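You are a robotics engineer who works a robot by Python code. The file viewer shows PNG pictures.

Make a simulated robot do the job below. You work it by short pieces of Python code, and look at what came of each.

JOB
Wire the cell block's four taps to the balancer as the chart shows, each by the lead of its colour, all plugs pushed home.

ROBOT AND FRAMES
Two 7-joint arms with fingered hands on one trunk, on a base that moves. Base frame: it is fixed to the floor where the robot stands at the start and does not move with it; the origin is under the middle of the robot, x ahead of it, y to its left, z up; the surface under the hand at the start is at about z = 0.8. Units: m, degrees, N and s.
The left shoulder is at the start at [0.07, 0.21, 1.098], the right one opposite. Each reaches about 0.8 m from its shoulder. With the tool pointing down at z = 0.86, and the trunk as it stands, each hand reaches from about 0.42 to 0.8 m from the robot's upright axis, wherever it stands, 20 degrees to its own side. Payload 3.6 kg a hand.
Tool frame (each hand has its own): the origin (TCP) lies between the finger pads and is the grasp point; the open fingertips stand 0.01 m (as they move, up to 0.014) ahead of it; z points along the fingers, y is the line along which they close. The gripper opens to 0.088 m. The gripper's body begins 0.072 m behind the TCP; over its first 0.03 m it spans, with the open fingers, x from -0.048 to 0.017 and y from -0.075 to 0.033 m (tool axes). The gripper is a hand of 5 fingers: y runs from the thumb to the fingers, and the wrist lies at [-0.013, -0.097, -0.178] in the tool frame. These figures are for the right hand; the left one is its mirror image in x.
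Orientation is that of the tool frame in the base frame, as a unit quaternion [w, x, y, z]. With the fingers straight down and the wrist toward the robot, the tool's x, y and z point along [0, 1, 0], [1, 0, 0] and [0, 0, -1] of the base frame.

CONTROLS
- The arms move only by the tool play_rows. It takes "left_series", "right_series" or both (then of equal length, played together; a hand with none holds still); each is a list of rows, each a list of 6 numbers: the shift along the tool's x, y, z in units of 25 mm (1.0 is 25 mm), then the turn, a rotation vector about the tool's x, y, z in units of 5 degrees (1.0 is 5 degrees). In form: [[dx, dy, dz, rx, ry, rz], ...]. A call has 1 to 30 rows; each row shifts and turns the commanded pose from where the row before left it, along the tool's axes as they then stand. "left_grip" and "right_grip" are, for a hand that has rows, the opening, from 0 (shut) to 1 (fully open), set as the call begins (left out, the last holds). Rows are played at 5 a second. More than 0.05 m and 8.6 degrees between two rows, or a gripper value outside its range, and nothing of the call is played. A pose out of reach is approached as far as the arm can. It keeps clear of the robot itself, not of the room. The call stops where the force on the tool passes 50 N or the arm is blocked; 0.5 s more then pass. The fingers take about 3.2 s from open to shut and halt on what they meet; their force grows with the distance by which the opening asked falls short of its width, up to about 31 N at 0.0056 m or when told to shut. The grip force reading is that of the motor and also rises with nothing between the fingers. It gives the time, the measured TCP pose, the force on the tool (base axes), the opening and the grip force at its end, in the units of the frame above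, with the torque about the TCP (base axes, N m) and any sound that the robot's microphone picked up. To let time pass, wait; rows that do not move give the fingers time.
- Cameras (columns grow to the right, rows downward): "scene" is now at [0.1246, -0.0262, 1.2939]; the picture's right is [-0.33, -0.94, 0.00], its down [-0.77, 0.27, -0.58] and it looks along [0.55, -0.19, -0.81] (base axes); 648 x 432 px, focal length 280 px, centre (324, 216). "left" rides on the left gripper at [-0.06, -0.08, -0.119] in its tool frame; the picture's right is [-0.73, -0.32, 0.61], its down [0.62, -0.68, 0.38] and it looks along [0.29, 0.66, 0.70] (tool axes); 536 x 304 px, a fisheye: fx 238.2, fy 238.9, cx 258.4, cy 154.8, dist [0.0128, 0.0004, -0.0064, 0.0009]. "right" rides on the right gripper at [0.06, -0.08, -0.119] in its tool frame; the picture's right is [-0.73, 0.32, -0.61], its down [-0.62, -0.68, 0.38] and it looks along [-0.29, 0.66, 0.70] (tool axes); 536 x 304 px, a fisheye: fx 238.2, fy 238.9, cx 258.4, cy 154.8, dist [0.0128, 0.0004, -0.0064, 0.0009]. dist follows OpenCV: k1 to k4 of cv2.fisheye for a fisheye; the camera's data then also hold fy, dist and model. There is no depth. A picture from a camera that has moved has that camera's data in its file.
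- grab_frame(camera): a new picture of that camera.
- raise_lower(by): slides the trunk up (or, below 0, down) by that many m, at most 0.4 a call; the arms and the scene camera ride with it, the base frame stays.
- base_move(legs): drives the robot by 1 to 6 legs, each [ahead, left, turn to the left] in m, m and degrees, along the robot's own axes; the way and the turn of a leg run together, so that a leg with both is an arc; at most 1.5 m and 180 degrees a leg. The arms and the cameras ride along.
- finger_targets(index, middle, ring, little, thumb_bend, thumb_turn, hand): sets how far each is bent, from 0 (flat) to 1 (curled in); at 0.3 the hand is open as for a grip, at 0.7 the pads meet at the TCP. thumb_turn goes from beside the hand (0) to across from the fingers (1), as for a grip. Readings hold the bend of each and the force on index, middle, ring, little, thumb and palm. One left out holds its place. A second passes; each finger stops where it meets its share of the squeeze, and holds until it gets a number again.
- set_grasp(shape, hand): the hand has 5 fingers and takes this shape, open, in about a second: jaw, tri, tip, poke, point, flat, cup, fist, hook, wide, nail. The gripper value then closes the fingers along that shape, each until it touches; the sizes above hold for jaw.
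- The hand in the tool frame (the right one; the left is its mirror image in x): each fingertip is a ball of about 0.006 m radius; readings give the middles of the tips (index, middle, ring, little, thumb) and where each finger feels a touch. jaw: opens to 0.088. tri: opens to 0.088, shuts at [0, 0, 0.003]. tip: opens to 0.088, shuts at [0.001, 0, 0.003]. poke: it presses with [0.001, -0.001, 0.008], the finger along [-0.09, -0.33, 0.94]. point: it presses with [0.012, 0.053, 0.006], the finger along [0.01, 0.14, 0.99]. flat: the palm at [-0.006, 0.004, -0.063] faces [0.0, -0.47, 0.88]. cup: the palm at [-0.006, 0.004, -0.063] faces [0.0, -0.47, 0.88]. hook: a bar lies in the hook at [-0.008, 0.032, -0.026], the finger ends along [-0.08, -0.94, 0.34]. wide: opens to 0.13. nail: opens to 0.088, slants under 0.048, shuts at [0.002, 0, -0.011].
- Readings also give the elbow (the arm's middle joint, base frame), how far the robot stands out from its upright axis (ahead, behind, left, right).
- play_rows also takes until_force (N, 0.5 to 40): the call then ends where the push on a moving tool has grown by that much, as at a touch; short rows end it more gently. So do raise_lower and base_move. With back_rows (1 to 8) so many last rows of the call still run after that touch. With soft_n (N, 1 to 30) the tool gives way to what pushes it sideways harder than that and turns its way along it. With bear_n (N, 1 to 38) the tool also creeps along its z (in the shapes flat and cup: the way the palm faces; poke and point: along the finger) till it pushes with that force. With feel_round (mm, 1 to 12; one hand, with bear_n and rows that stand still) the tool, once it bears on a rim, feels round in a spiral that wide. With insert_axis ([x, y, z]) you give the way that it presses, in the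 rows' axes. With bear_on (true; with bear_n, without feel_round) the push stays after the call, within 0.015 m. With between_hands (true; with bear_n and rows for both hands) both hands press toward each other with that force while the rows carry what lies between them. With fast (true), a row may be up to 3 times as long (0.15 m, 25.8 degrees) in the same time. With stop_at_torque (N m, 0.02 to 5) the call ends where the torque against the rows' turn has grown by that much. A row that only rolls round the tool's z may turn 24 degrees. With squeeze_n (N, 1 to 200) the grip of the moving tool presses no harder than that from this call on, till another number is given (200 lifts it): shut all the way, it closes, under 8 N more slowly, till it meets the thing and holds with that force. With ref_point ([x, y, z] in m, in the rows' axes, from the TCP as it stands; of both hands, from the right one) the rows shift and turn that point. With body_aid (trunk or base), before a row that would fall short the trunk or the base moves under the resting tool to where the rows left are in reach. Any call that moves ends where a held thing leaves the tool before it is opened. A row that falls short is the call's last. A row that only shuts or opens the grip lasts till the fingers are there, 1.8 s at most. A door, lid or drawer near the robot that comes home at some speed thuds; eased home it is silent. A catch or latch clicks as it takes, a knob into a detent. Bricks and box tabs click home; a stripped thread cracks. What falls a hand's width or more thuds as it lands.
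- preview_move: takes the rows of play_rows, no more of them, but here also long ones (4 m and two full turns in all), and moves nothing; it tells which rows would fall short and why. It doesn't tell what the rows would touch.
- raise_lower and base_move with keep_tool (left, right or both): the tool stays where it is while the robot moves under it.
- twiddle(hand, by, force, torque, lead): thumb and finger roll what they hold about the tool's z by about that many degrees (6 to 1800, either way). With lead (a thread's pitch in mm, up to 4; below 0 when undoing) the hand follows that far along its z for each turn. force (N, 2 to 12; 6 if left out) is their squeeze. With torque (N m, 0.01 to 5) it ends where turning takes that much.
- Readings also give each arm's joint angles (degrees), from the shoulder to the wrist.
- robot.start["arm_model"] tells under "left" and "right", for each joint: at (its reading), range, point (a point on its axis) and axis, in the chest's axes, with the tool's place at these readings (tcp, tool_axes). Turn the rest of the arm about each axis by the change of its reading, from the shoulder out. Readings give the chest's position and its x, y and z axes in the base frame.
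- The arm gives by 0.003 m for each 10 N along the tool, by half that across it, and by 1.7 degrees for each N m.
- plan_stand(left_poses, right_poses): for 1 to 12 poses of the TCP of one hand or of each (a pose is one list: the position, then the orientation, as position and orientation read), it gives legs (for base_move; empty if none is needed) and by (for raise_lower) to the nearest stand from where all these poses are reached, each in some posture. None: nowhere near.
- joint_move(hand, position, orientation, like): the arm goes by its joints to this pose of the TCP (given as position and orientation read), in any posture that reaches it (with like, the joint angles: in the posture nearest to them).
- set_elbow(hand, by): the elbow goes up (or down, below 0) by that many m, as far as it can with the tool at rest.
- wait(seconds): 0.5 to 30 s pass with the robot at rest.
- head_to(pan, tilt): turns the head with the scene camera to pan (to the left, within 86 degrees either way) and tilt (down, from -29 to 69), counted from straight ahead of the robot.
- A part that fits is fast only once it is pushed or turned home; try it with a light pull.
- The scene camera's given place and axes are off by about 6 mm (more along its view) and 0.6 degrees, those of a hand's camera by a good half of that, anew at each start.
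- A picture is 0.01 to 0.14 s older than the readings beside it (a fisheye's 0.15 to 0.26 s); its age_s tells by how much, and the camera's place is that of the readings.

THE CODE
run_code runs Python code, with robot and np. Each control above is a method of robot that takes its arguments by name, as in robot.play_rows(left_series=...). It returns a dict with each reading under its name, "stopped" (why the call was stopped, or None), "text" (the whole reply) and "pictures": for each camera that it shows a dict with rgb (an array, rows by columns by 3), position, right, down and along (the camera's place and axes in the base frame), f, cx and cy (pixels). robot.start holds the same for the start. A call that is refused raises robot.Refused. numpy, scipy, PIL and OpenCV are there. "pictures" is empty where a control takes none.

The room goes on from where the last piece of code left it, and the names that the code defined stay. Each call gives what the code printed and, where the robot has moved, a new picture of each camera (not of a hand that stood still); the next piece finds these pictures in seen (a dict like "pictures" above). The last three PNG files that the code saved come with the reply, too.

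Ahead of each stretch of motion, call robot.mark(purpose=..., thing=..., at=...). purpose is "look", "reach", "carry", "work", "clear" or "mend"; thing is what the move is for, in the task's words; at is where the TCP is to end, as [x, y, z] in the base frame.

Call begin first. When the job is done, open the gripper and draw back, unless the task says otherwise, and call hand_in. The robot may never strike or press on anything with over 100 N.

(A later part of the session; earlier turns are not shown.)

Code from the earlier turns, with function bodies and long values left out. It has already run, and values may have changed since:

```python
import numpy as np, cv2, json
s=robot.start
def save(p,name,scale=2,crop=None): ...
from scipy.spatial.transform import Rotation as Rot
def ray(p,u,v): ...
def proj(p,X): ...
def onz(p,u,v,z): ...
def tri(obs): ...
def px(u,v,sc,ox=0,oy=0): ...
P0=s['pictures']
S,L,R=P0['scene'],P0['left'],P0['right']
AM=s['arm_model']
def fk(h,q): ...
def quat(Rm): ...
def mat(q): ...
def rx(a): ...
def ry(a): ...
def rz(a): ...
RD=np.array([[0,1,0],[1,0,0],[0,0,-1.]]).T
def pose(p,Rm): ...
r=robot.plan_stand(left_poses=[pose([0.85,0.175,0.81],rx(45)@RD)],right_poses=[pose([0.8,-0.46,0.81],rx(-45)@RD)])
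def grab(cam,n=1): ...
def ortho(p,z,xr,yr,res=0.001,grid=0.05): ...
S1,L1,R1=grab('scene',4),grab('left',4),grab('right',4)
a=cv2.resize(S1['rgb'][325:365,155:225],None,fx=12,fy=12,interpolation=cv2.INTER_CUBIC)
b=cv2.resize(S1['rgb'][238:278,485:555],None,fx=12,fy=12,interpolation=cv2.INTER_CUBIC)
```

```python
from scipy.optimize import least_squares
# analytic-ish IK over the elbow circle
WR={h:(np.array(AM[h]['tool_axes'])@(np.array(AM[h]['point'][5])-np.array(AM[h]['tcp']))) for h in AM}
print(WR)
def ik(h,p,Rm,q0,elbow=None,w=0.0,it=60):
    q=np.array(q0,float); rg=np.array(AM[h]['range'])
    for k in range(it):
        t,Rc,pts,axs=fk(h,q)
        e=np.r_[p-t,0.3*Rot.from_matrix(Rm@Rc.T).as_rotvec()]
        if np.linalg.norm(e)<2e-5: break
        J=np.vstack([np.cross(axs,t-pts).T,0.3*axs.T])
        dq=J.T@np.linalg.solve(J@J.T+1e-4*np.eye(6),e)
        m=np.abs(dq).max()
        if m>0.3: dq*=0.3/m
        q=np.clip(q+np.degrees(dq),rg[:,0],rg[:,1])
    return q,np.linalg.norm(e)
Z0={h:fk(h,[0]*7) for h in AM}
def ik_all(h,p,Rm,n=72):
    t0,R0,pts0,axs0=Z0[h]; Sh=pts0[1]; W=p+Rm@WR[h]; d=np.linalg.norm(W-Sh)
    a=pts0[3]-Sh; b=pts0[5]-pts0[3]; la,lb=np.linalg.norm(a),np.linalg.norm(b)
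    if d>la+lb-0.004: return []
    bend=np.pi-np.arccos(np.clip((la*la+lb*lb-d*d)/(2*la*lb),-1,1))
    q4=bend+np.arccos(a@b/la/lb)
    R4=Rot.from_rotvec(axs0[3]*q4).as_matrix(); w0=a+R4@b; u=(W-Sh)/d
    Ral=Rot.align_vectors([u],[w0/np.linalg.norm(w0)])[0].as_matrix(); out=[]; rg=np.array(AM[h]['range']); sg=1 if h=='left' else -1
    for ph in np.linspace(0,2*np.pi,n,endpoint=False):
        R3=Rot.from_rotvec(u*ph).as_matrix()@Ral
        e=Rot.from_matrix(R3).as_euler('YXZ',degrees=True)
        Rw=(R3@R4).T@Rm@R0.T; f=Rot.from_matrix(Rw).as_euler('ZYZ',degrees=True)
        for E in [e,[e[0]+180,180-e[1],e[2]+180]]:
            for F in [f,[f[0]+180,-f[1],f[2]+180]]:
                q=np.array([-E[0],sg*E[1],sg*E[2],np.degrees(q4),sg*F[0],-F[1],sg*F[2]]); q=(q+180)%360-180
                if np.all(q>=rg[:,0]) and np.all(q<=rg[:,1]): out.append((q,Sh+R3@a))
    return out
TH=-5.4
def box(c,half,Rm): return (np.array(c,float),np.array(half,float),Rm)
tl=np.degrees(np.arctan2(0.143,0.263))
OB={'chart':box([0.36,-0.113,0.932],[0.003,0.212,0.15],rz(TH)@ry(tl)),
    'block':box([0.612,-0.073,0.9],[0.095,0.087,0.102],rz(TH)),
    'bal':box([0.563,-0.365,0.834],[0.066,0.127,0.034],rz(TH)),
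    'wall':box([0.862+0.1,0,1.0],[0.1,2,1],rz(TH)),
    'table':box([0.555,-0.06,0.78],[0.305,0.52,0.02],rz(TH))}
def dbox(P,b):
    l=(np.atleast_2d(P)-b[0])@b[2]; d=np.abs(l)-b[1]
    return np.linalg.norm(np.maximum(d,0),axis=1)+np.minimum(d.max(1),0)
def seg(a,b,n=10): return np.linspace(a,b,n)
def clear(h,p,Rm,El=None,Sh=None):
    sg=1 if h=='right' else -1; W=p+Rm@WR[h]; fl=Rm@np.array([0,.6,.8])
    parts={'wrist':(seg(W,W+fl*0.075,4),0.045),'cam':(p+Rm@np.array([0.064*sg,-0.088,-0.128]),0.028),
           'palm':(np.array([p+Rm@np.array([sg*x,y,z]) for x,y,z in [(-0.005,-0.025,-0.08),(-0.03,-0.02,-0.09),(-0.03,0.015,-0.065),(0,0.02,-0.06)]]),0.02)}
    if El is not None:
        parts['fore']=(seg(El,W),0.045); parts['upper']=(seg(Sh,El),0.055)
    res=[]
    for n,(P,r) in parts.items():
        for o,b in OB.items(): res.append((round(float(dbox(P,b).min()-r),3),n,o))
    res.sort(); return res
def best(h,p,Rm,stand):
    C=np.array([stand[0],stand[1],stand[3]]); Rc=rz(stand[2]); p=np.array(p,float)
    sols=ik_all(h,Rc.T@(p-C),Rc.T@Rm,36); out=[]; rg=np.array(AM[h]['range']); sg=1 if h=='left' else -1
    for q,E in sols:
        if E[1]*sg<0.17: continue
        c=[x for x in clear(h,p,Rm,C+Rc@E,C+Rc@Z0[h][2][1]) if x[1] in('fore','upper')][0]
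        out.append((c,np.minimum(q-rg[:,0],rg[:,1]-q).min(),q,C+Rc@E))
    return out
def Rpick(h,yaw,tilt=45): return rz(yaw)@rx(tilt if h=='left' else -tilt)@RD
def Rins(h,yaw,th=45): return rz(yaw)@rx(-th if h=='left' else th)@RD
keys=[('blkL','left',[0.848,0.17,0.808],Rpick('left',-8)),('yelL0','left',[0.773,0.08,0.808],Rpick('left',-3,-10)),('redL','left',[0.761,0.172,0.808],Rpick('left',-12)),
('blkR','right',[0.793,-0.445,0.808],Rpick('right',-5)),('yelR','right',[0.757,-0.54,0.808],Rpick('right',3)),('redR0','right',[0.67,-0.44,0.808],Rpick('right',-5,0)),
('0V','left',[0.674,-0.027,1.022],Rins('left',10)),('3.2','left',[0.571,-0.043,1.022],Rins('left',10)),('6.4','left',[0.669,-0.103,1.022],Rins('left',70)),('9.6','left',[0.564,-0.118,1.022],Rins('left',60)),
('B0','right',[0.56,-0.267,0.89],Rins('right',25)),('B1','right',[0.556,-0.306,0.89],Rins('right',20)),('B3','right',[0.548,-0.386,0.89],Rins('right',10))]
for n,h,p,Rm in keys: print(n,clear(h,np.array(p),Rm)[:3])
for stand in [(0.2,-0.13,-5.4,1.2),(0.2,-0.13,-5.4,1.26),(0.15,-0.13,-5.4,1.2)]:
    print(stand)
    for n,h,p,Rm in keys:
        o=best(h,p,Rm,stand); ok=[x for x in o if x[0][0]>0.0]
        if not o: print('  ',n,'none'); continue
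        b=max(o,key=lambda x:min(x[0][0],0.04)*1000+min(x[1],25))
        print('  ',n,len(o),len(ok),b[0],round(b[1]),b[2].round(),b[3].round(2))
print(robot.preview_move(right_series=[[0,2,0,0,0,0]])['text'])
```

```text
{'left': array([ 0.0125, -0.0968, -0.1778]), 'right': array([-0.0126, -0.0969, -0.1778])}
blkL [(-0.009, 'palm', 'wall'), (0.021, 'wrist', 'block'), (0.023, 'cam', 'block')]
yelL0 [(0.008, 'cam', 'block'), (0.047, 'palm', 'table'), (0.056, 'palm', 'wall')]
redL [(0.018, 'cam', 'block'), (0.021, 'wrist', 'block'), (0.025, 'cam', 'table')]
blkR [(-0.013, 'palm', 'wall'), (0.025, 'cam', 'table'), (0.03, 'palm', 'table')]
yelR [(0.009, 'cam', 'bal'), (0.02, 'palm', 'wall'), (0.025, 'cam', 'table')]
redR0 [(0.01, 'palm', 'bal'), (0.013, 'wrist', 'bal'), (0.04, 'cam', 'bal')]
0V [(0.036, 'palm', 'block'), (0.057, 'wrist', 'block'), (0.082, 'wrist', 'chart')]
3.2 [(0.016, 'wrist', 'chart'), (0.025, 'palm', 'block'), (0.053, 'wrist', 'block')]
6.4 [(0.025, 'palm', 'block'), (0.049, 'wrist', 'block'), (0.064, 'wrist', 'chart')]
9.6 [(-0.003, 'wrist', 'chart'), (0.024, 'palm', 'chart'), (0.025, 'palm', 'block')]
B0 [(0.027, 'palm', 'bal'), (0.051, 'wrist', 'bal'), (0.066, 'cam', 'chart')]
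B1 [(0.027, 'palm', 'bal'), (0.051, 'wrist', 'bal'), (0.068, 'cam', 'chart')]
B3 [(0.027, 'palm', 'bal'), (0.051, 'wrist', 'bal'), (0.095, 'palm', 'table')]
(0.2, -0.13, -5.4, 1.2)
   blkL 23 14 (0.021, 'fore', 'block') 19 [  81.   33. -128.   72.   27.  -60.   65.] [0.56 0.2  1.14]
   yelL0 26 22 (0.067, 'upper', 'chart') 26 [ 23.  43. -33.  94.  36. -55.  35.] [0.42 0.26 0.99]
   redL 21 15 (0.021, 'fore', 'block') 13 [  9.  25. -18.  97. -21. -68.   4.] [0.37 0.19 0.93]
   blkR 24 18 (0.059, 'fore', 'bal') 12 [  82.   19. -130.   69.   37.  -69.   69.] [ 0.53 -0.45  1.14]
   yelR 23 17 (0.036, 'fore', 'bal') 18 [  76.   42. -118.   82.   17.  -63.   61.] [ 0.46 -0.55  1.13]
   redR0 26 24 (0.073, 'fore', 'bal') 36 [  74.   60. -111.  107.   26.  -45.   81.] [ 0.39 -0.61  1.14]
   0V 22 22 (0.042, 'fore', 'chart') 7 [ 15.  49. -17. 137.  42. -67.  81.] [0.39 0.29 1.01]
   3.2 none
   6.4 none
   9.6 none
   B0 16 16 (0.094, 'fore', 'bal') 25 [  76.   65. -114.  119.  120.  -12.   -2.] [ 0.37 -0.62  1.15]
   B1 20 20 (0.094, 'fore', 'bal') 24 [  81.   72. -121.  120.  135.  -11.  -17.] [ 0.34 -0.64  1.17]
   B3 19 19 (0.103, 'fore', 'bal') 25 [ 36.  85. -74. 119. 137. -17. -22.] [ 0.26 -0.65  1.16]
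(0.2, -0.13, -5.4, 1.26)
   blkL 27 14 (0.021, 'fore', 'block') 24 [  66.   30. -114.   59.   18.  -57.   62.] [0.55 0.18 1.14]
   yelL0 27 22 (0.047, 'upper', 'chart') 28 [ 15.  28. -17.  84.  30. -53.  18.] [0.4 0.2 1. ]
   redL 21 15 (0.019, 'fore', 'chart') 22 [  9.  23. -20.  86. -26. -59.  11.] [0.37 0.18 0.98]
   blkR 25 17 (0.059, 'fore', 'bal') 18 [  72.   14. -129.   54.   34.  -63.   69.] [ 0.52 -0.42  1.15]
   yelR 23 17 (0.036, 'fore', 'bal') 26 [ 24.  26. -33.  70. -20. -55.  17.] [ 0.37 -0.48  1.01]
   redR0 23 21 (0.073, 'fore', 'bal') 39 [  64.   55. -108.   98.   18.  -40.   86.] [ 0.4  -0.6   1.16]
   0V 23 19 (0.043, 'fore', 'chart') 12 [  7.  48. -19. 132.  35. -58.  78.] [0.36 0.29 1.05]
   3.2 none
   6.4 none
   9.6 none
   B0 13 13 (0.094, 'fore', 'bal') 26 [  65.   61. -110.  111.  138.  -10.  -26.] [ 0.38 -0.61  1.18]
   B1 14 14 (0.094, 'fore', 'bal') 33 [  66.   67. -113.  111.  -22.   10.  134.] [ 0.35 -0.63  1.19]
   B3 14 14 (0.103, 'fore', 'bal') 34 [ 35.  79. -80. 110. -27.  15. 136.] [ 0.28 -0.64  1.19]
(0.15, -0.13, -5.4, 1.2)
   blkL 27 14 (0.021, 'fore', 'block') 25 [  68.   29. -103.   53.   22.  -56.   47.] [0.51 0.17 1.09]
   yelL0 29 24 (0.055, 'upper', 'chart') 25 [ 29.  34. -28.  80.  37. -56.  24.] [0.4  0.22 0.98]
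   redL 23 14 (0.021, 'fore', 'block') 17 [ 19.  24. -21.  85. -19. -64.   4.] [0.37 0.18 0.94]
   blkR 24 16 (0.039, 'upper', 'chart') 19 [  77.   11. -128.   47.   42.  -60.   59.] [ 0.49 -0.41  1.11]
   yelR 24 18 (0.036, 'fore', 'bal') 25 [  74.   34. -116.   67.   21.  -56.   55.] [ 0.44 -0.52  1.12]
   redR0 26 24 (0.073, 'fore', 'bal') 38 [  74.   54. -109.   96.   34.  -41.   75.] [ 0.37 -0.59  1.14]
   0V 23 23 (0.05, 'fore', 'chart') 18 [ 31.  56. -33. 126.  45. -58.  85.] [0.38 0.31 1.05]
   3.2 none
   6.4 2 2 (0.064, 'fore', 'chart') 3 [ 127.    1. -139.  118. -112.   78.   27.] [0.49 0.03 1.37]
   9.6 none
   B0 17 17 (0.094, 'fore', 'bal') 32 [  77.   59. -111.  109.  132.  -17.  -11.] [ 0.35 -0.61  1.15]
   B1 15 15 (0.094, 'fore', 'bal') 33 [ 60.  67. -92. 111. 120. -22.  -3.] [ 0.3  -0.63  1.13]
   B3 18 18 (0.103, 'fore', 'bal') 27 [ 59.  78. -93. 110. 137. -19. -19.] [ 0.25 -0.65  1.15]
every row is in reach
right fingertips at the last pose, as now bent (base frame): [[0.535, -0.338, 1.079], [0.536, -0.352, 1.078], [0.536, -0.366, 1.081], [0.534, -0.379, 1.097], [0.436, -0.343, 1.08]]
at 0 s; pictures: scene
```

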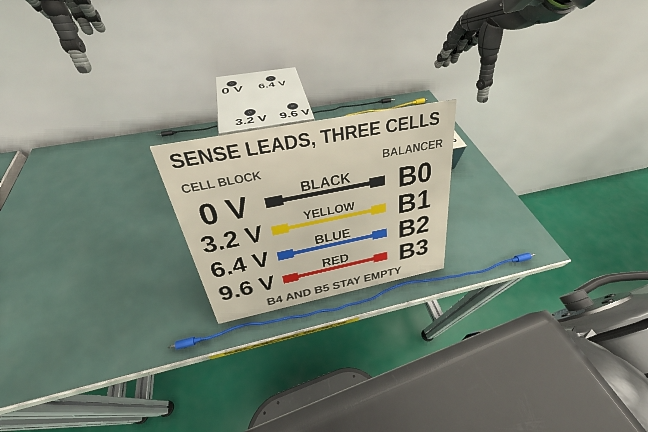

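```python
for uv in [(1300,488),(1460,453),(1618,419)]: print('wall',onz(S,*px(*uv,2.5),0.0))
for z in [1.12,1.17]:
    print('chest',[onz(S,*px(*uv,2.5),z) for uv in [(620,1078),(1365,778)]])
print('base front',onz(S,*px(800,925,2.5),0.15),onz(S,*px(800,925,2.5),0.3))
for uv in [(1068,845),(425,1025),(355,1055)]: print('feet',onz(S,*px(*uv,2.5),0.0))
SO={'0V':[0.674,-0.027,1.022],'3.2':[0.571,-0.043,1.022],'6.4':[0.669,-0.103,1.022],'9.6':[0.564,-0.118,1.022]}
for stand in [(0.15,-0.13,-5.4,1.22),(0.15,-0.13,-5.4,1.32),(0.05,-0.13,-5.4,1.3)]:
  print(stand)
  for n,p in SO.items():
    row=[]
    for yaw in range(-90,91,15):
        o=[x for x in best('left',p,Rins('left',yaw),stand) if x[0][0]>0.01]
        row.append('%d:%d/%d'%(yaw,len(o),max([x[1] for x in o]) if o else 0))
    print('  ',n,' '.join(row))
```

```text
wall [ 0.7553 -1.4883  0.    ]
wall [ 0.7155 -1.945   0.    ]
wall [ 0.6716 -2.4304  0.    ]
chest [array([0.1313, 0.0113, 1.12  ]), array([ 0.1292, -0.1719,  1.12  ])]
chest [array([0.1294, 0.0005, 1.17  ]), array([ 0.1279, -0.13  ,  1.17  ])]
base front [ 0.2575 -0.0561  0.15  ] [ 0.24   -0.0522  0.3   ]
feet [ 0.2377 -0.5375  0.    ]
feet [0.3357 0.5209 0.    ]
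feet [0.3316 0.6203 0.    ]
(0.15, -0.13, -5.4, 1.22)
   0V -90:0/0 -75:3/1 -60:11/17 -45:15/24 -30:22/39 -15:26/33 0:27/24 15:18/16 30:17/12 45:5/6 60:2/1 75:0/0 90:0/0
   3.2 -90:6/8 -75:12/20 -60:15/26 -45:21/29 -30:21/19 -15:23/10 0:19/2 15:0/0 30:0/0 45:0/0 60:0/0 75:0/0 90:0/0
   6.4 -90:0/0 -75:9/8 -60:14/25 -45:14/31 -30:22/42 -15:22/31 0:15/23 15:12/17 30:12/11 45:5/6 60:4/4 75:2/0 90:0/0
   9.6 -90:9/14 -75:12/24 -60:13/33 -45:19/27 -30:22/17 -15:14/8 0:9/2 15:0/0 30:0/0 45:0/0 60:0/0 75:0/0 90:0/0
(0.15, -0.13, -5.4, 1.32)
   0V -90:0/0 -75:4/1 -60:13/19 -45:16/29 -30:14/42 -15:23/42 0:19/32 15:12/25 30:7/21 45:7/4 60:0/0 75:0/0 90:0/0
   3.2 -90:9/11 -75:12/23 -60:15/28 -45:12/37 -30:20/28 -15:22/19 0:22/12 15:18/7 30:12/4 45:10/5 60:2/3 75:0/0 90:0/0
   6.4 -90:0/0 -75:9/8 -60:18/26 -45:17/34 -30:19/48 -15:20/40 0:14/32 15:7/26 30:6/12 45:4/2 60:2/0 75:0/0 90:0/0
   9.6 -90:12/16 -75:15/29 -60:14/36 -45:17/35 -30:16/26 -15:14/18 0:21/12 15:13/8 30:11/8 45:4/9 60:0/0 75:0/0 90:0/0
(0.05, -0.13, -5.4, 1.3)
   0V -90:0/0 -75:0/0 -60:0/0 -45:18/13 -30:24/28 -15:24/46 0:22/55 15:17/46 30:13/34 45:9/17 60:8/9 75:4/3 90:2/0
   3.2 -90:0/0 -75:6/4 -60:13/21 -45:16/29 -30:15/44 -15:24/38 0:24/29 15:25/23 30:12/19 45:9/10 60:2/1 75:0/0 90:0/0
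   6.4 -90:0/0 -75:0/0 -60:0/0 -45:21/22 -30:14/38 -15:18/55 0:17/54 15:14/43 30:8/26 45:12/9 60:5/7 75:4/3 90:0/0
   9.6 -90:0/0 -75:11/11 -60:18/28 -45:13/34 -30:16/47 -15:18/37 0:18/29 15:13/24 30:13/10 45:8/6 60:2/2 75:0/0 90:0/0
at 0 s; pictures: none, as the robot has not moved
```

```python
VIEWS=[('S1',S1),('L1',L1),('R1',R1)]
ST=dict(s)
def upd(r):
    ST.update({k:v for k,v in r.items() if k not in('pictures',)}); return r
robot.mark(purpose='reach',thing='black lead',at=[0.69,-0.07,1.28])
r=upd(robot.raise_lower(by=0.125)); print(r['stopped'])
S2,L2,R2=grab('scene',3),grab('left',3),grab('right',3)
r=upd(robot.base_move(legs=[[0.153,-0.123,-5.3]])); print(r['stopped'])
r=upd(robot.set_grasp(shape='nail',hand='left'))
r=upd(robot.set_grasp(shape='nail',hand='right')); print(r['text'])
S3,L3,R3=grab('scene',3),grab('left',3),grab('right',3)
save(S3,'a.png',2.5); save(R3,'b.png',3); save(L3,'c.png',3)
```

```text
None
None
time_s: 6.3
left_position: [0.6846, -0.0686, 1.2803]
left_orientation: [-0.001, 0.74, 0.672, 0.0]
left_contact_force: [1.2, 0.2, 1.1]
left_moment: [0.0, -0.02, -0.02]
left_opening: 0.0858
left_grip_force: 0.1
left_shape: nail
left_bend: [0.31, 0.93, 0.95, 0.96, 0.33, 0.97]
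left_finger forces: [0.1, 0.0, 0.0, 0.0, 0.1, 0.0]
left_fingertips: [[0.0003, 0.0482, 0.0015], [0.006, -0.0024, -0.0392], [0.0207, -0.0055, -0.046], [0.0307, -0.0081, -0.0516], [-0.0008, -0.0495, 0.0006]]
left_joint angles: [131.9, 35.4, -101.6, 97.2, 92.9, -80.9, 61.1]
left_elbow: [0.4501, 0.2062, 1.3962]
right_position: [0.5491, -0.5138, 1.2059]
right_orientation: [-0.002, 0.74, 0.673, 0.0]
right_contact_force: [0.1, 0.1, 0.4]
right_moment: [0.01, 0.01, 0.05]
right_opening: 0.083
right_grip_force: 0.0
right_shape: nail
right_bend: [0.31, 0.9, 0.93, 0.93, 0.33, 0.97]
right_finger forces: [0.0, 0.1, 0.0, 0.0, 0.1, 0.0]
right_fingertips: [[0.0, 0.0488, 0.002], [-0.0087, -0.0026, -0.0356], [-0.0211, -0.0066, -0.0434], [-0.0301, -0.007, -0.0482], [-0.0001, -0.0506, 0.0013]]
right_joint angles: [8.1, 113.0, 11.0, 120.9, -81.6, 63.2, -143.0]
right_elbow: [0.1793, -0.6251, 1.348]
trunk travel left (down, up): [-0.758, 0.182]
robot x, y, heading: [0.1446, -0.1282, -5.5]
stands out: [0.586, 0.267, 0.433, 0.568]
chest position: [0.1489, -0.1313, 1.2211]
chest axes: [[0.9954, -0.0953, -0.0021], [0.0953, 0.9955, 0.0008], [0.002, -0.001, 1.0]]
head pan, tilt: [-19.3, 54.4]
at 6 s; pictures: scene, right, left, a.png, b.png, c.png
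```

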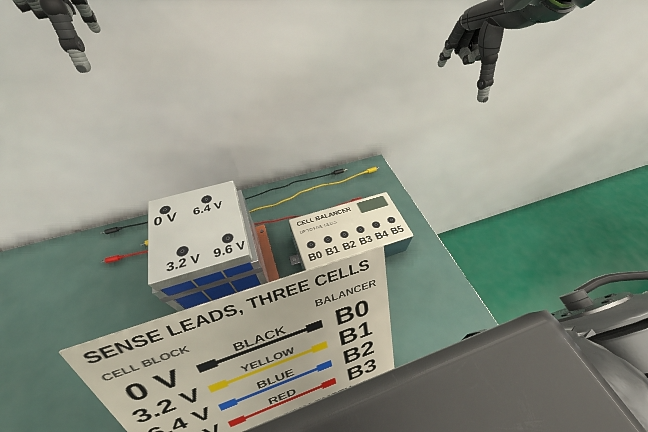

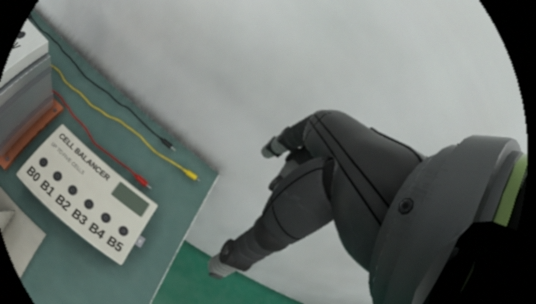

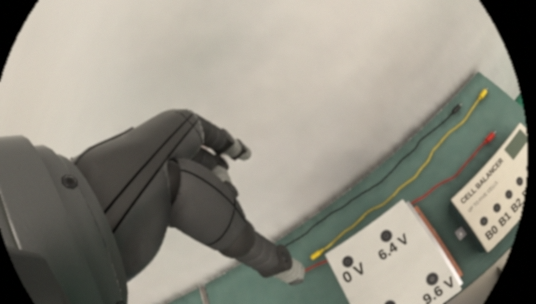

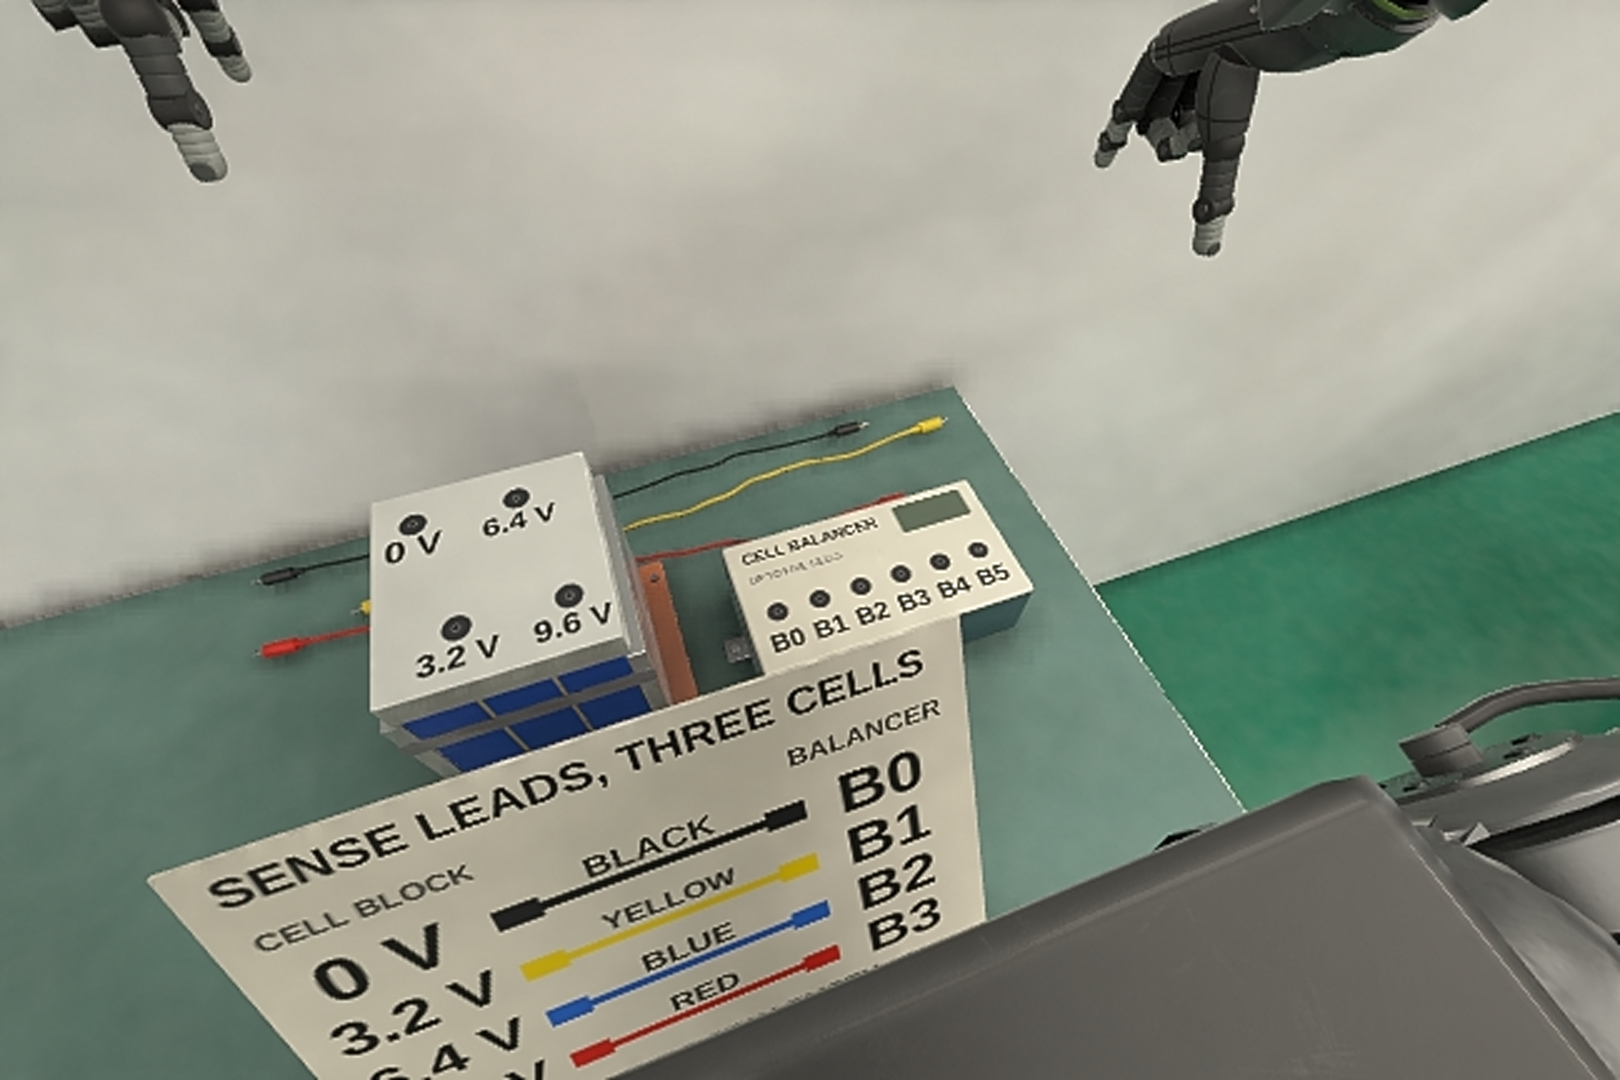

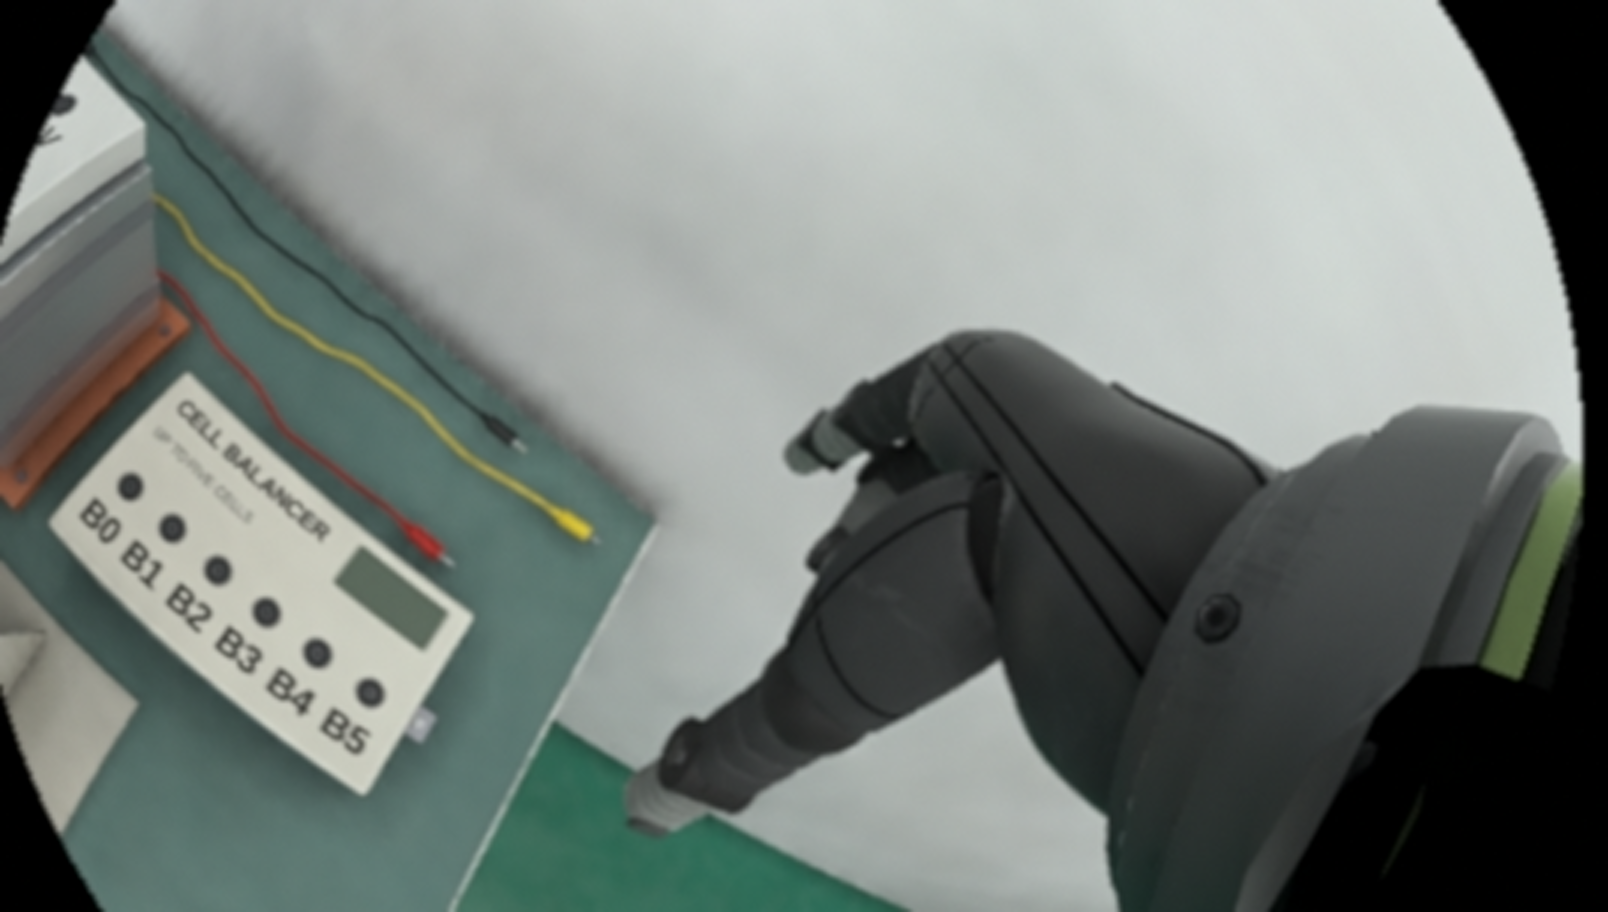

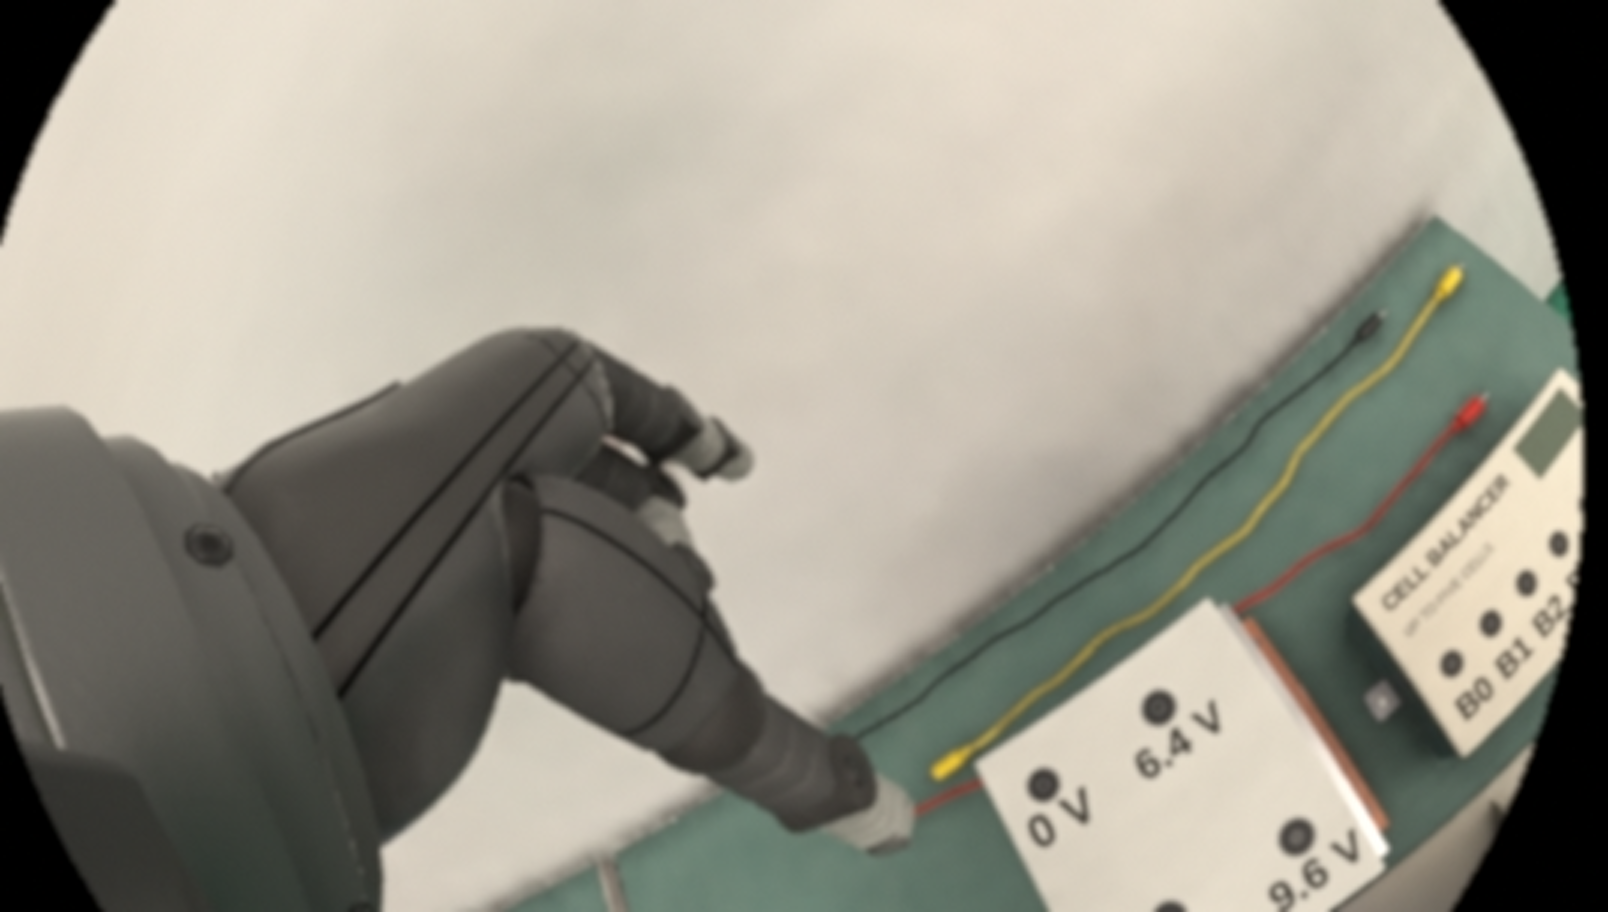

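```python
VIEWS=[('scene',S1),('left',L1),('right',R1),('scene',S2),('left',L2),('right',R2),('scene',S3),('left',L3),('right',R3)]
CAL={c:np.zeros(6) for c in ['scene','left','right']}
def cor(cam,p,c=None):
    c=CAL[cam] if c is None else c
    M=np.array([p['right'],p['down'],p['along']]).T
    U,_,Vt=np.linalg.svd(M); M=U@Vt
    M2=M@Rot.from_rotvec(c[3:]).as_matrix(); q=dict(p)
    q['position']=np.array(p['position'])+M@c[:3]; q['right'],q['down'],q['along']=M2.T
    return q
LM={'0V':[0.674,-0.027,1.002],'3.2':[0.571,-0.043,1.002],'6.4':[0.669,-0.103,1.002],'9.6':[0.564,-0.118,1.002]}
for i in range(6): LM['B%d'%i]=[0.56-0.0036*i,-0.2665-0.0398*i,0.868]
LM={k:np.array(v) for k,v in LM.items()}
def patch(p,X,h=0.02,res=0.00025):
    g=np.arange(-h,h+res/2,res); A,B=np.meshgrid(g,g,indexing='ij')
    W=np.stack([X[0]-A,X[1]-B,np.full_like(A,X[2])],-1); uv=proj(p,W).astype(np.float32)
    return cv2.remap(p['rgb'],uv[...,0],uv[...,1],cv2.INTER_CUBIC),W
def find_socket(p,X):
    uv=proj(p,X); H,Wd=p['rgb'].shape[:2]
    if not(8<uv[0]<Wd-8 and 8<uv[1]<H-8) or (X-p['position'])@p['along']<0: return None
    im,W=patch(p,X,0.024); g=im.astype(float).mean(2); hi=np.percentile(g,80); lo=np.percentile(g,4)
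    m=(g<(hi+lo)/2).astype(np.uint8); n,lab,st,ce=cv2.connectedComponentsWithStats(cv2.morphologyEx(m,cv2.MORPH_OPEN,cv2.getStructuringElement(cv2.MORPH_ELLIPSE,(41,41))))
    c=im.shape[0]//2; bestk=None
    for k in range(1,n):
        d=2*np.sqrt(st[k,4]/np.pi)*0.25
        if 14<d<21.5 and np.hypot(*(ce[k]-c))<44 and max(st[k,2],st[k,3])<92: bestk=k
    if bestk is None: return None
    Xc=W[lab==bestk].mean(0); return proj(p,Xc),2*np.sqrt(st[bestk,4]/np.pi)*0.25
OBS=[]
def add_view(i,names=None):
    cam,p=VIEWS[i]; got=[]
    for k in (names or SOCK):
        f=find_socket(cor(cam,p),LM[k])
        if f is not None: OBS.append((i,k,f[0],0.25)); got.append((k,round(f[1],1)))
    return got
SOCK=list(LM)
for i in range(9): print(i,VIEWS[i][0],add_view(i))
def bundle(verbose=True):
    names=sorted({o[1] for o in OBS}); cams=list(CAL); x0=np.r_[np.concatenate([CAL[c] for c in cams]),np.concatenate([LM[n] for n in names])]
    pri=np.r_[[.005,.005,.008],[.008]*3,[.003]*3,[.005]*3,[.003]*3,[.005]*3]
    def f(x):
        C={c:x[6*i:6*i+6] for i,c in enumerate(cams)}; Lm={n:x[18+3*i:21+3*i] for i,n in enumerate(names)}
        V={i:cor(VIEWS[i][0],VIEWS[i][1],C[VIEWS[i][0]]) for i in {o[0] for o in OBS}}
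        return np.r_[np.concatenate([(proj(V[i],Lm[n])-uv)/sg for i,n,uv,sg in OBS]),x[:18]/pri]
    r=least_squares(f,x0,loss='soft_l1',x_scale=0.001)
    for i,c in enumerate(cams): CAL[c]=r.x[6*i:6*i+6]
    sd=np.sqrt(np.diag(np.linalg.pinv(r.jac.T@r.jac)))
    for i,n in enumerate(names): LM[n]=r.x[18+3*i:21+3*i]
    e=r.fun[:-18].reshape(-1,2)*np.array([o[3] for o in OBS])[:,None]
    if verbose:
        for i,c in enumerate(cams): print(c,(CAL[c][:3]*1000).round(1),np.degrees(CAL[c][3:]).round(2),'sd',(sd[6*i:6*i+3]*1000).round(1))
        for i,n in enumerate(names): print(n,LM[n],(sd[18+3*i:21+3*i]*1000).round(1))
        print({i:round(float(np.sqrt(np.mean(e[[o[0]==i for o in OBS]]**2))),2) for i in sorted({o[0] for o in OBS})})
    return e
e=bundle()
```

```text
0 scene [('0V', np.float64(18.6)), ('3.2', np.float64(19.0)), ('6.4', np.float64(18.5)), ('9.6', np.float64(18.8))]
1 left [('0V', np.float64(18.4)), ('3.2', np.float64(18.6)), ('6.4', np.float64(18.3)), ('9.6', np.float64(18.6)), ('B0', np.float64(17.5))]
2 right [('9.6', np.float64(18.0)), ('B0', np.float64(17.8)), ('B1', np.float64(17.9)), ('B2', np.float64(17.9)), ('B3', np.float64(17.8)), ('B4', np.float64(17.7))]
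3 scene [('0V', np.float64(18.4)), ('3.2', np.float64(14.4)), ('6.4', np.float64(18.6)), ('9.6', np.float64(18.8))]
4 left [('0V', np.float64(18.3)), ('3.2', np.float64(18.5)), ('6.4', np.float64(18.1)), ('9.6', np.float64(18.3)), ('B0', np.float64(17.7)), ('B1', np.float64(17.8)), ('B2', np.float64(17.7))]
5 right [('0V', np.float64(17.6)), ('3.2', np.float64(18.1)), ('6.4', np.float64(17.8)), ('9.6', np.float64(18.2)), ('B0', np.float64(17.4)), ('B1', np.float64(17.7)), ('B2', np.float64(17.5)), ('B3', np.float64(17.5)), ('B4', np.float64(17.6)), ('B5', np.float64(17.4))]
6 scene [('0V', np.float64(15.3)), ('3.2', np.float64(19.0)), ('6.4', np.float64(18.8)), ('9.6', np.float64(16.5)), ('B0', np.float64(18.2)), ('B1', np.float64(18.2)), ('B2', np.float64(18.3)), ('B3', np.float64(18.4)), ('B4', np.float64(18.3)), ('B5', np.float64(14.4))]
7 left [('0V', np.float64(18.5)), ('6.4', np.float64(18.5)), ('9.6', np.float64(18.8)), ('B0', np.float64(17.6)), ('B1', np.float64(17.6)), ('B2', np.float64(17.6)), ('B3', np.float64(15.0))]
8 right [('B0', np.float64(17.5)), ('B1', np.float64(17.8)), ('B2', np.float64(17.8)), ('B3', np.float64(17.7)), ('B4', np.float64(17.8)), ('B5', np.float64(17.7))]
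scene [-8.9  1.8 -2.1] [-0.11  0.11  0.25] sd [3.5 2.9 2.8]
left [0.9 1.  4.1] [ 0.5  -0.31 -0.26] sd [2.8 2.5 3.1]
right [ 3.  -5.7 -1.2] [ 0.07 -0.54  0.18] sd [2.7 2.8 2.7]
0V [ 0.6745 -0.0224  1.0035] [3.2 3.  2.9]
3.2 [ 0.5729 -0.038   1.0033] [3.1 2.9 2.9]
6.4 [ 0.6678 -0.0969  1.0032] [3.2 2.9 2.9]
9.6 [ 0.5664 -0.1127  1.0024] [3.  2.8 2.8]
B0 [ 0.5641 -0.2624  0.871 ] [3.2 2.8 3.1]
B1 [ 0.5602 -0.3021  0.8709] [3.1 2.8 3.1]
B2 [ 0.5567 -0.3419  0.8704] [3.1 2.7 3.1]
B3 [ 0.5535 -0.3819  0.8697] [3.1 2.7 3.2]
B4 [ 0.5497 -0.4217  0.8702] [3.1 2.7 3.3]
B5 [ 0.5468 -0.4615  0.869 ] [3.1 2.6 3.4]
{0: 0.26, 1: 0.24, 2: 0.43, 3: 0.33, 4: 0.25, 5: 0.32, 6: 0.47, 7: 0.17, 8: 0.22}
at 6 s; pictures: none, as the robot has not moved
```

```python
from scipy import ndimage
from scipy.interpolate import PchipInterpolator, CubicSpline
from scipy.spatial.transform import Slerp, RotationSpline
def find_socket(p,X):
    uv=proj(p,X); H,Wd=p['rgb'].shape[:2]
    if not(8<uv[0]<Wd-8 and 8<uv[1]<H-8) or (X-p['position'])@p['along']<0: return None
    if p.get('model')=='fisheye' and np.hypot(uv[0]-p['cx'],uv[1]-p['cy'])>260: return None
    im,W=patch(p,X,0.024); g=im.astype(float).mean(2); hi=np.percentile(g,80); lo=np.percentile(g,5)
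    if hi-lo<50: return None
    m=ndimage.binary_fill_holes(g<(hi+lo)/2).astype(np.uint8); n,lab,st,ce=cv2.connectedComponentsWithStats(cv2.morphologyEx(m,cv2.MORPH_OPEN,cv2.getStructuringElement(cv2.MORPH_ELLIPSE,(41,41))))
    c=im.shape[0]//2; bestk=None
    for k in range(1,n):
        d=2*np.sqrt(st[k,4]/np.pi)*0.25
        if 17<d<19.8 and np.hypot(*(ce[k]-c))<36 and max(st[k,2],st[k,3])<86: bestk=k
    if bestk is None: return None
    Xc=W[lab==bestk].mean(0); return proj(p,Xc),float(2*np.sqrt(st[bestk,4]/np.pi)*0.25)
OBS.clear()
for i in range(9): add_view(i)
e=bundle()
def tile(views,X,h=0.035,res=0.00025):
    out=[]
    for cam,p in views: out.append(ortho(cor(cam,p),X[2],(X[0]-h,X[0]+h),(X[1]-h,X[1]+h),res,0.01)[:int(2*h/res)-1,:int(2*h/res)-1])
    return np.hstack(out)
a=tile([VIEWS[i] for i in (0,3,6,1,4)],[0.855,0.178,0.81])
b=tile([VIEWS[i] for i in (0,3,6,7,8)],[0.795,-0.45,0.81])
save(np.vstack([a,b]),'a.png',1.2)
def cur(h): return np.array(ST[h+'_position']),mat(ST[h+'_orientation'])
def dense(wps,n=200):
    P=np.array([w[0] for w in wps],float); Rs=Rot.from_matrix(np.array([w[1] for w in wps]))
    d=np.maximum(np.maximum(np.linalg.norm(np.diff(P,axis=0),axis=1)/0.03,np.degrees((Rs[:-1].inv()*Rs[1:]).magnitude())/6),1e-3)
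    return P,Rs,d
def plan(wp,speed=1.0,nmin=2,start=None):
    # wp: {hand:[(p,R),...]}; equal counts are played in step
    D={h:dense([(start or {}).get(h) or cur(h)]+list(w)) for h,w in wp.items()}
    if len({len(v[2]) for v in D.values()})==1:
        dm=np.max([v[2] for v in D.values()],0); D={h:(v[0],v[1],dm) for h,v in D.items()}
    T=max(v[2].sum() for v in D.values()); n=max(nmin,int(np.ceil(T/speed+1.5)))
    w=np.minimum(np.minimum(np.arange(1,n+1),np.arange(n,0,-1))/2.6,1); u=np.r_[0,np.cumsum(w)/w.sum()]; u[-1]=1
    out={}
    for h,(P,Rs,d) in D.items():
        t=np.r_[0,np.cumsum(d)/d.sum()]; t[-1]=1
        q=Rs.as_quat()
        for i in range(1,len(q)):
            if q[i]@q[i-1]<0: q[i]=-q[i]
        Pp=PchipInterpolator(t,P)(u); Rr=(Slerp(t,Rs)(u) if len(t)==2 else Rot.from_quat(PchipInterpolator(t,q)(u))).as_matrix()
        out[h]=list(zip(Pp,Rr))
    return out
def rows(tr):
    return [[float(x) for x in np.r_[R0.T@(p1-p0)/0.025,np.degrees(Rot.from_matrix(R0.T@R1).as_rotvec())/5]] for (p0,R0),(p1,R1) in zip(tr[:-1],tr[1:])]
def chest(): return np.array(ST['chest position']),np.array(ST['chest axes']).T
def check(pl,prev=True,every=False):
    C,Rc=chest()
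    for h,tr in pl.items():
        q=np.array(ST[h+'_joint angles']); worst={}; rg=np.array(AM[h]['range']); mm=999; em=0
        for i,(p,Rm) in enumerate(tr):
            q,er=ik(h,Rc.T@(p-C),Rc.T@Rm,q); pts=fk(h,q)[2]; em=max(em,er)
            cl=clear(h,p,Rm,C+Rc@pts[3],C+Rc@pts[1])
            for c,n,o in cl:
                if c<worst.get((n,o),(9,))[0]: worst[(n,o)]=(c,i)
            if every: print(i,p.round(3),q.round(),cl[0])
        print(h,len(tr)-1,'rows; end q',q.round(),'elbow',(C+Rc@pts[3]).round(2),'err %.4f'%em,sorted([(v,k) for k,v in worst.items()])[:4])
    if prev:
        rw={h+'_series':rows(tr if len(tr)<=31 else tr[:-1:2]+tr[-1:]) for h,tr in pl.items()}
        print('\n'.join(l for l in robot.preview_move(**rw)['text'].split('\n') if 'fingertips' not in l))
def show(hs=('left','right')):
    C,Rc=chest()
    for h in hs:
        p,Rm=cur(h); ft=np.array(ST[h+'_fingertips'])
        print(h,p,'F',ST[h+'_contact_force'],'M',ST[h+'_moment'],'open',ST[h+'_opening'],'gf',ST[h+'_grip_force'],'ff',ST[h+'_finger forces'],'\n   idx',ft[0],'thb',ft[4],'mid world',p+Rm@(ft[0]+ft[4])/2,'q',np.round(ST[h+'_joint angles']),'elb',np.round(ST[h+'_elbow'],2),clear(h,p,Rm,np.array(ST[h+'_elbow']),C+Rc@Z0[h][2][1])[:2])
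KNOWN=set(s.keys())
def play(pl,**kw):
    rw={h+'_series':rows(tr) for h,tr in pl.items()}; n=len(next(iter(rw.values())))
    for a in range(0,n,30):
        r=upd(robot.play_rows(**{k:v[a:a+30] for k,v in rw.items()},**kw))
        if r['stopped']: break
    print('t',r['time_s'],'stopped:',r['stopped'],{k:v for k,v in r.items() if k not in KNOWN},'chest z',r['chest position'][2])
    for h,tr in pl.items():
        p,Rm=cur(h); print(h,'miss mm',((p-tr[-1][0])*1000).round(1),'deg %.2f'%np.degrees(Rot.from_matrix(Rm.T@tr[-1][1]).magnitude()))
    show(list(pl)); return r
pl=plan({'left':[([0.76,0.13,1.12],Rpick('left',-8,22)),([0.835,0.185,0.88],Rpick('left',-10,45))],
         'right':[([0.69,-0.48,1.07],Rpick('right',-5,22)),([0.78,-0.452,0.88],Rpick('right',-5,45))]})
check(pl)
```

```text
scene [-7.4  1.2 -1.9] [-0.14  0.04  0.22] sd [3.4 2.8 2.9]
left [1.8 1.1 3.7] [ 0.56 -0.35 -0.26] sd [3.1 2.5 3.1]
right [ 2.9 -5.2 -1.7] [ 0.04 -0.42  0.17] sd [2.6 3.  2.8]
0V [ 0.6745 -0.0232  1.0035] [3.3 3.1 3. ]
3.2 [ 0.5729 -0.0388  1.0028] [3.1 3.  3. ]
6.4 [ 0.6677 -0.0976  1.0032] [3.2 3.  3. ]
9.6 [ 0.5661 -0.1133  1.0024] [3.1 2.9 2.9]
B0 [ 0.5641 -0.2632  0.8705] [3.2 2.9 3.2]
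B1 [ 0.5601 -0.3029  0.8705] [3.2 2.8 3.2]
B2 [ 0.5566 -0.3427  0.8701] [3.2 2.8 3.2]
B3 [ 0.5528 -0.3828  0.8709] [3.2 2.8 3.3]
B4 [ 0.5494 -0.4226  0.8705] [3.1 2.7 3.3]
B5 [ 0.5456 -0.4625  0.8716] [3.1 2.7 3.3]
{0: 0.17, 1: 0.23, 2: 0.43, 3: 0.09, 4: 0.2, 5: 0.35, 6: 0.17, 7: 0.21, 8: 0.2}
left 19 rows; end q [  88.   34. -130.   69.   33.  -54.   58.] elbow [0.52 0.2  1.19] err 0.0000 [((0.007, 19), ('palm', 'wall')), ((0.033, 16), ('cam', 'block')), ((0.038, 19), ('fore', 'block')), ((0.038, 19), ('wrist', 'block'))]
right 19 rows; end q [ -66.  147.   36.   79. -133.   64. -104.] elbow [ 0.43 -0.52  1.31] err 0.2539 [((-0.001, 19), ('palm', 'wall')), ((0.046, 19), ('wrist', 'wall')), ((0.062, 19), ('cam', 'bal')), ((0.091, 19), ('fore', 'wall'))]
right hand would fall short: row 14, 15, 16, 17, 18, 19 (row 14: joint 1, 2 at its end (1 is at the shoulder); short by 0.021 m and 2.0 degrees; another posture of the arm reaches the last pose; with body_aid the robot looks for a place from which the rows are in reach)
at 6 s; pictures: scene, a.png
```

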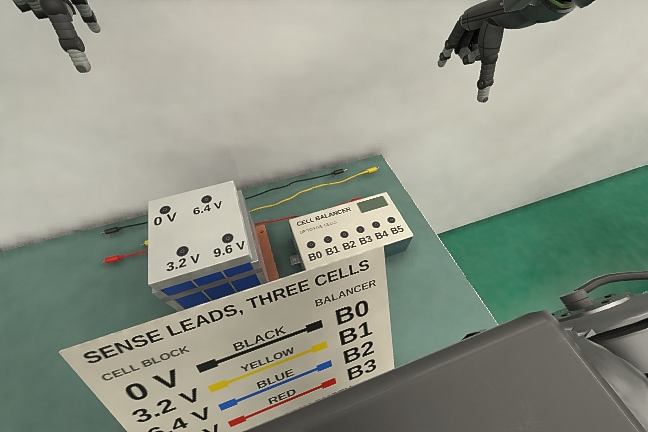

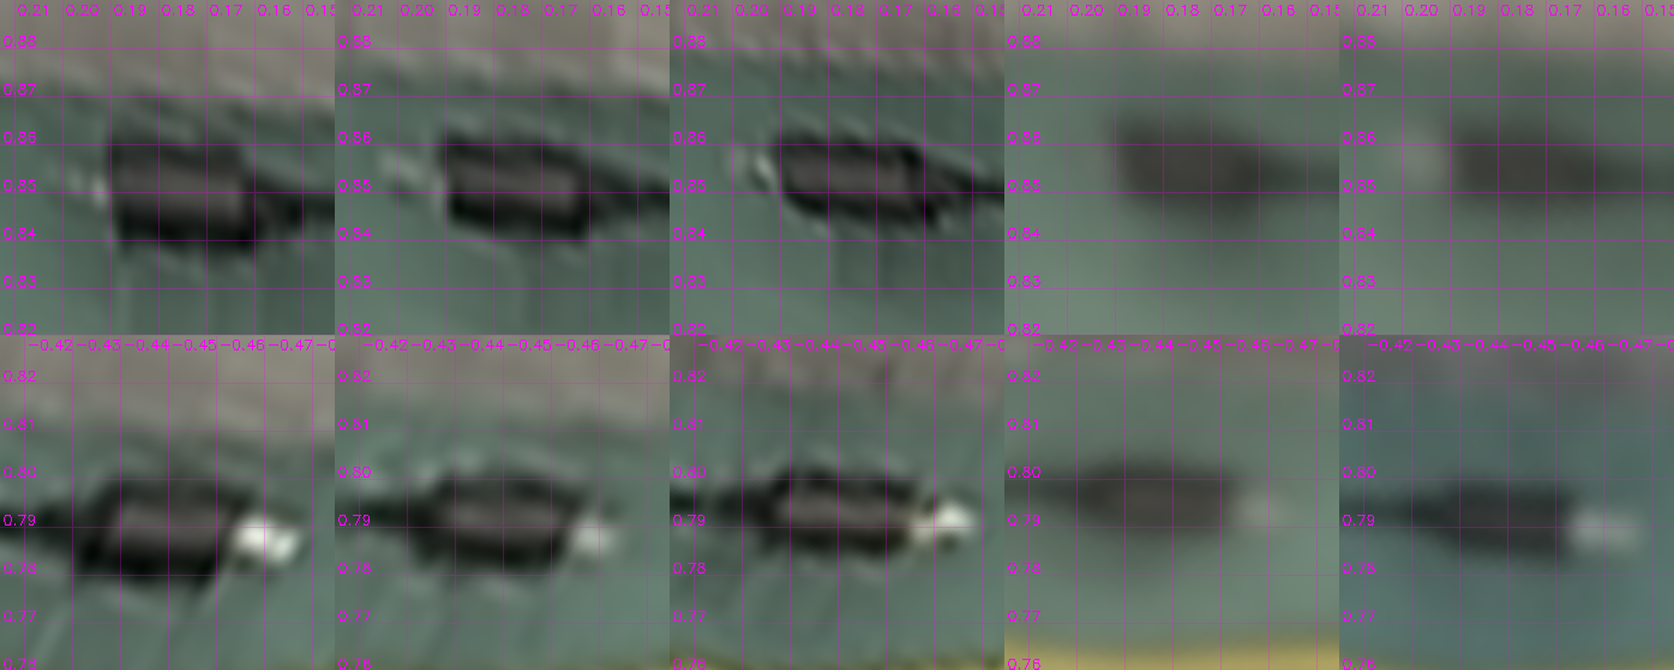

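```python
OB['wall']=box([0.875+0.1,0,1.0],[0.1,2,1],rz(TH))
C,Rc=chest(); stand=(C[0],C[1],-5.5,C[2])
q0=np.array(ST['right_joint angles'])
for p,Rm in [([0.68,-0.48,1.04],Rpick('right',-5,25)),([0.73,-0.47,0.98],Rpick('right',-5,35))]:
  o=best('right',p,Rm,stand)
  for c,m,q,E in o:
    if m<20: continue
    w=(9,); dev=0; low=9; p0=cur('right')[0]
    for t in np.linspace(0,1,21):
        tt,RR,pts,_=fk('right',q0+(q-q0)*t); tt=C+Rc@tt; w=min(w,clear('right',tt,Rc@RR,C+Rc@pts[3],C+Rc@pts[1])[0])
        d=np.array(p)-p0; u=np.clip((tt-p0)@d/(d@d),0,1); dev=max(dev,np.linalg.norm(tt-p0-u*d)); low=min(low,tt[2])
    print(q.round(),E.round(2),w,round(dev,2),round(low,2))
  print()
```

```text
at 6 s; pictures: none, as the robot has not moved
```

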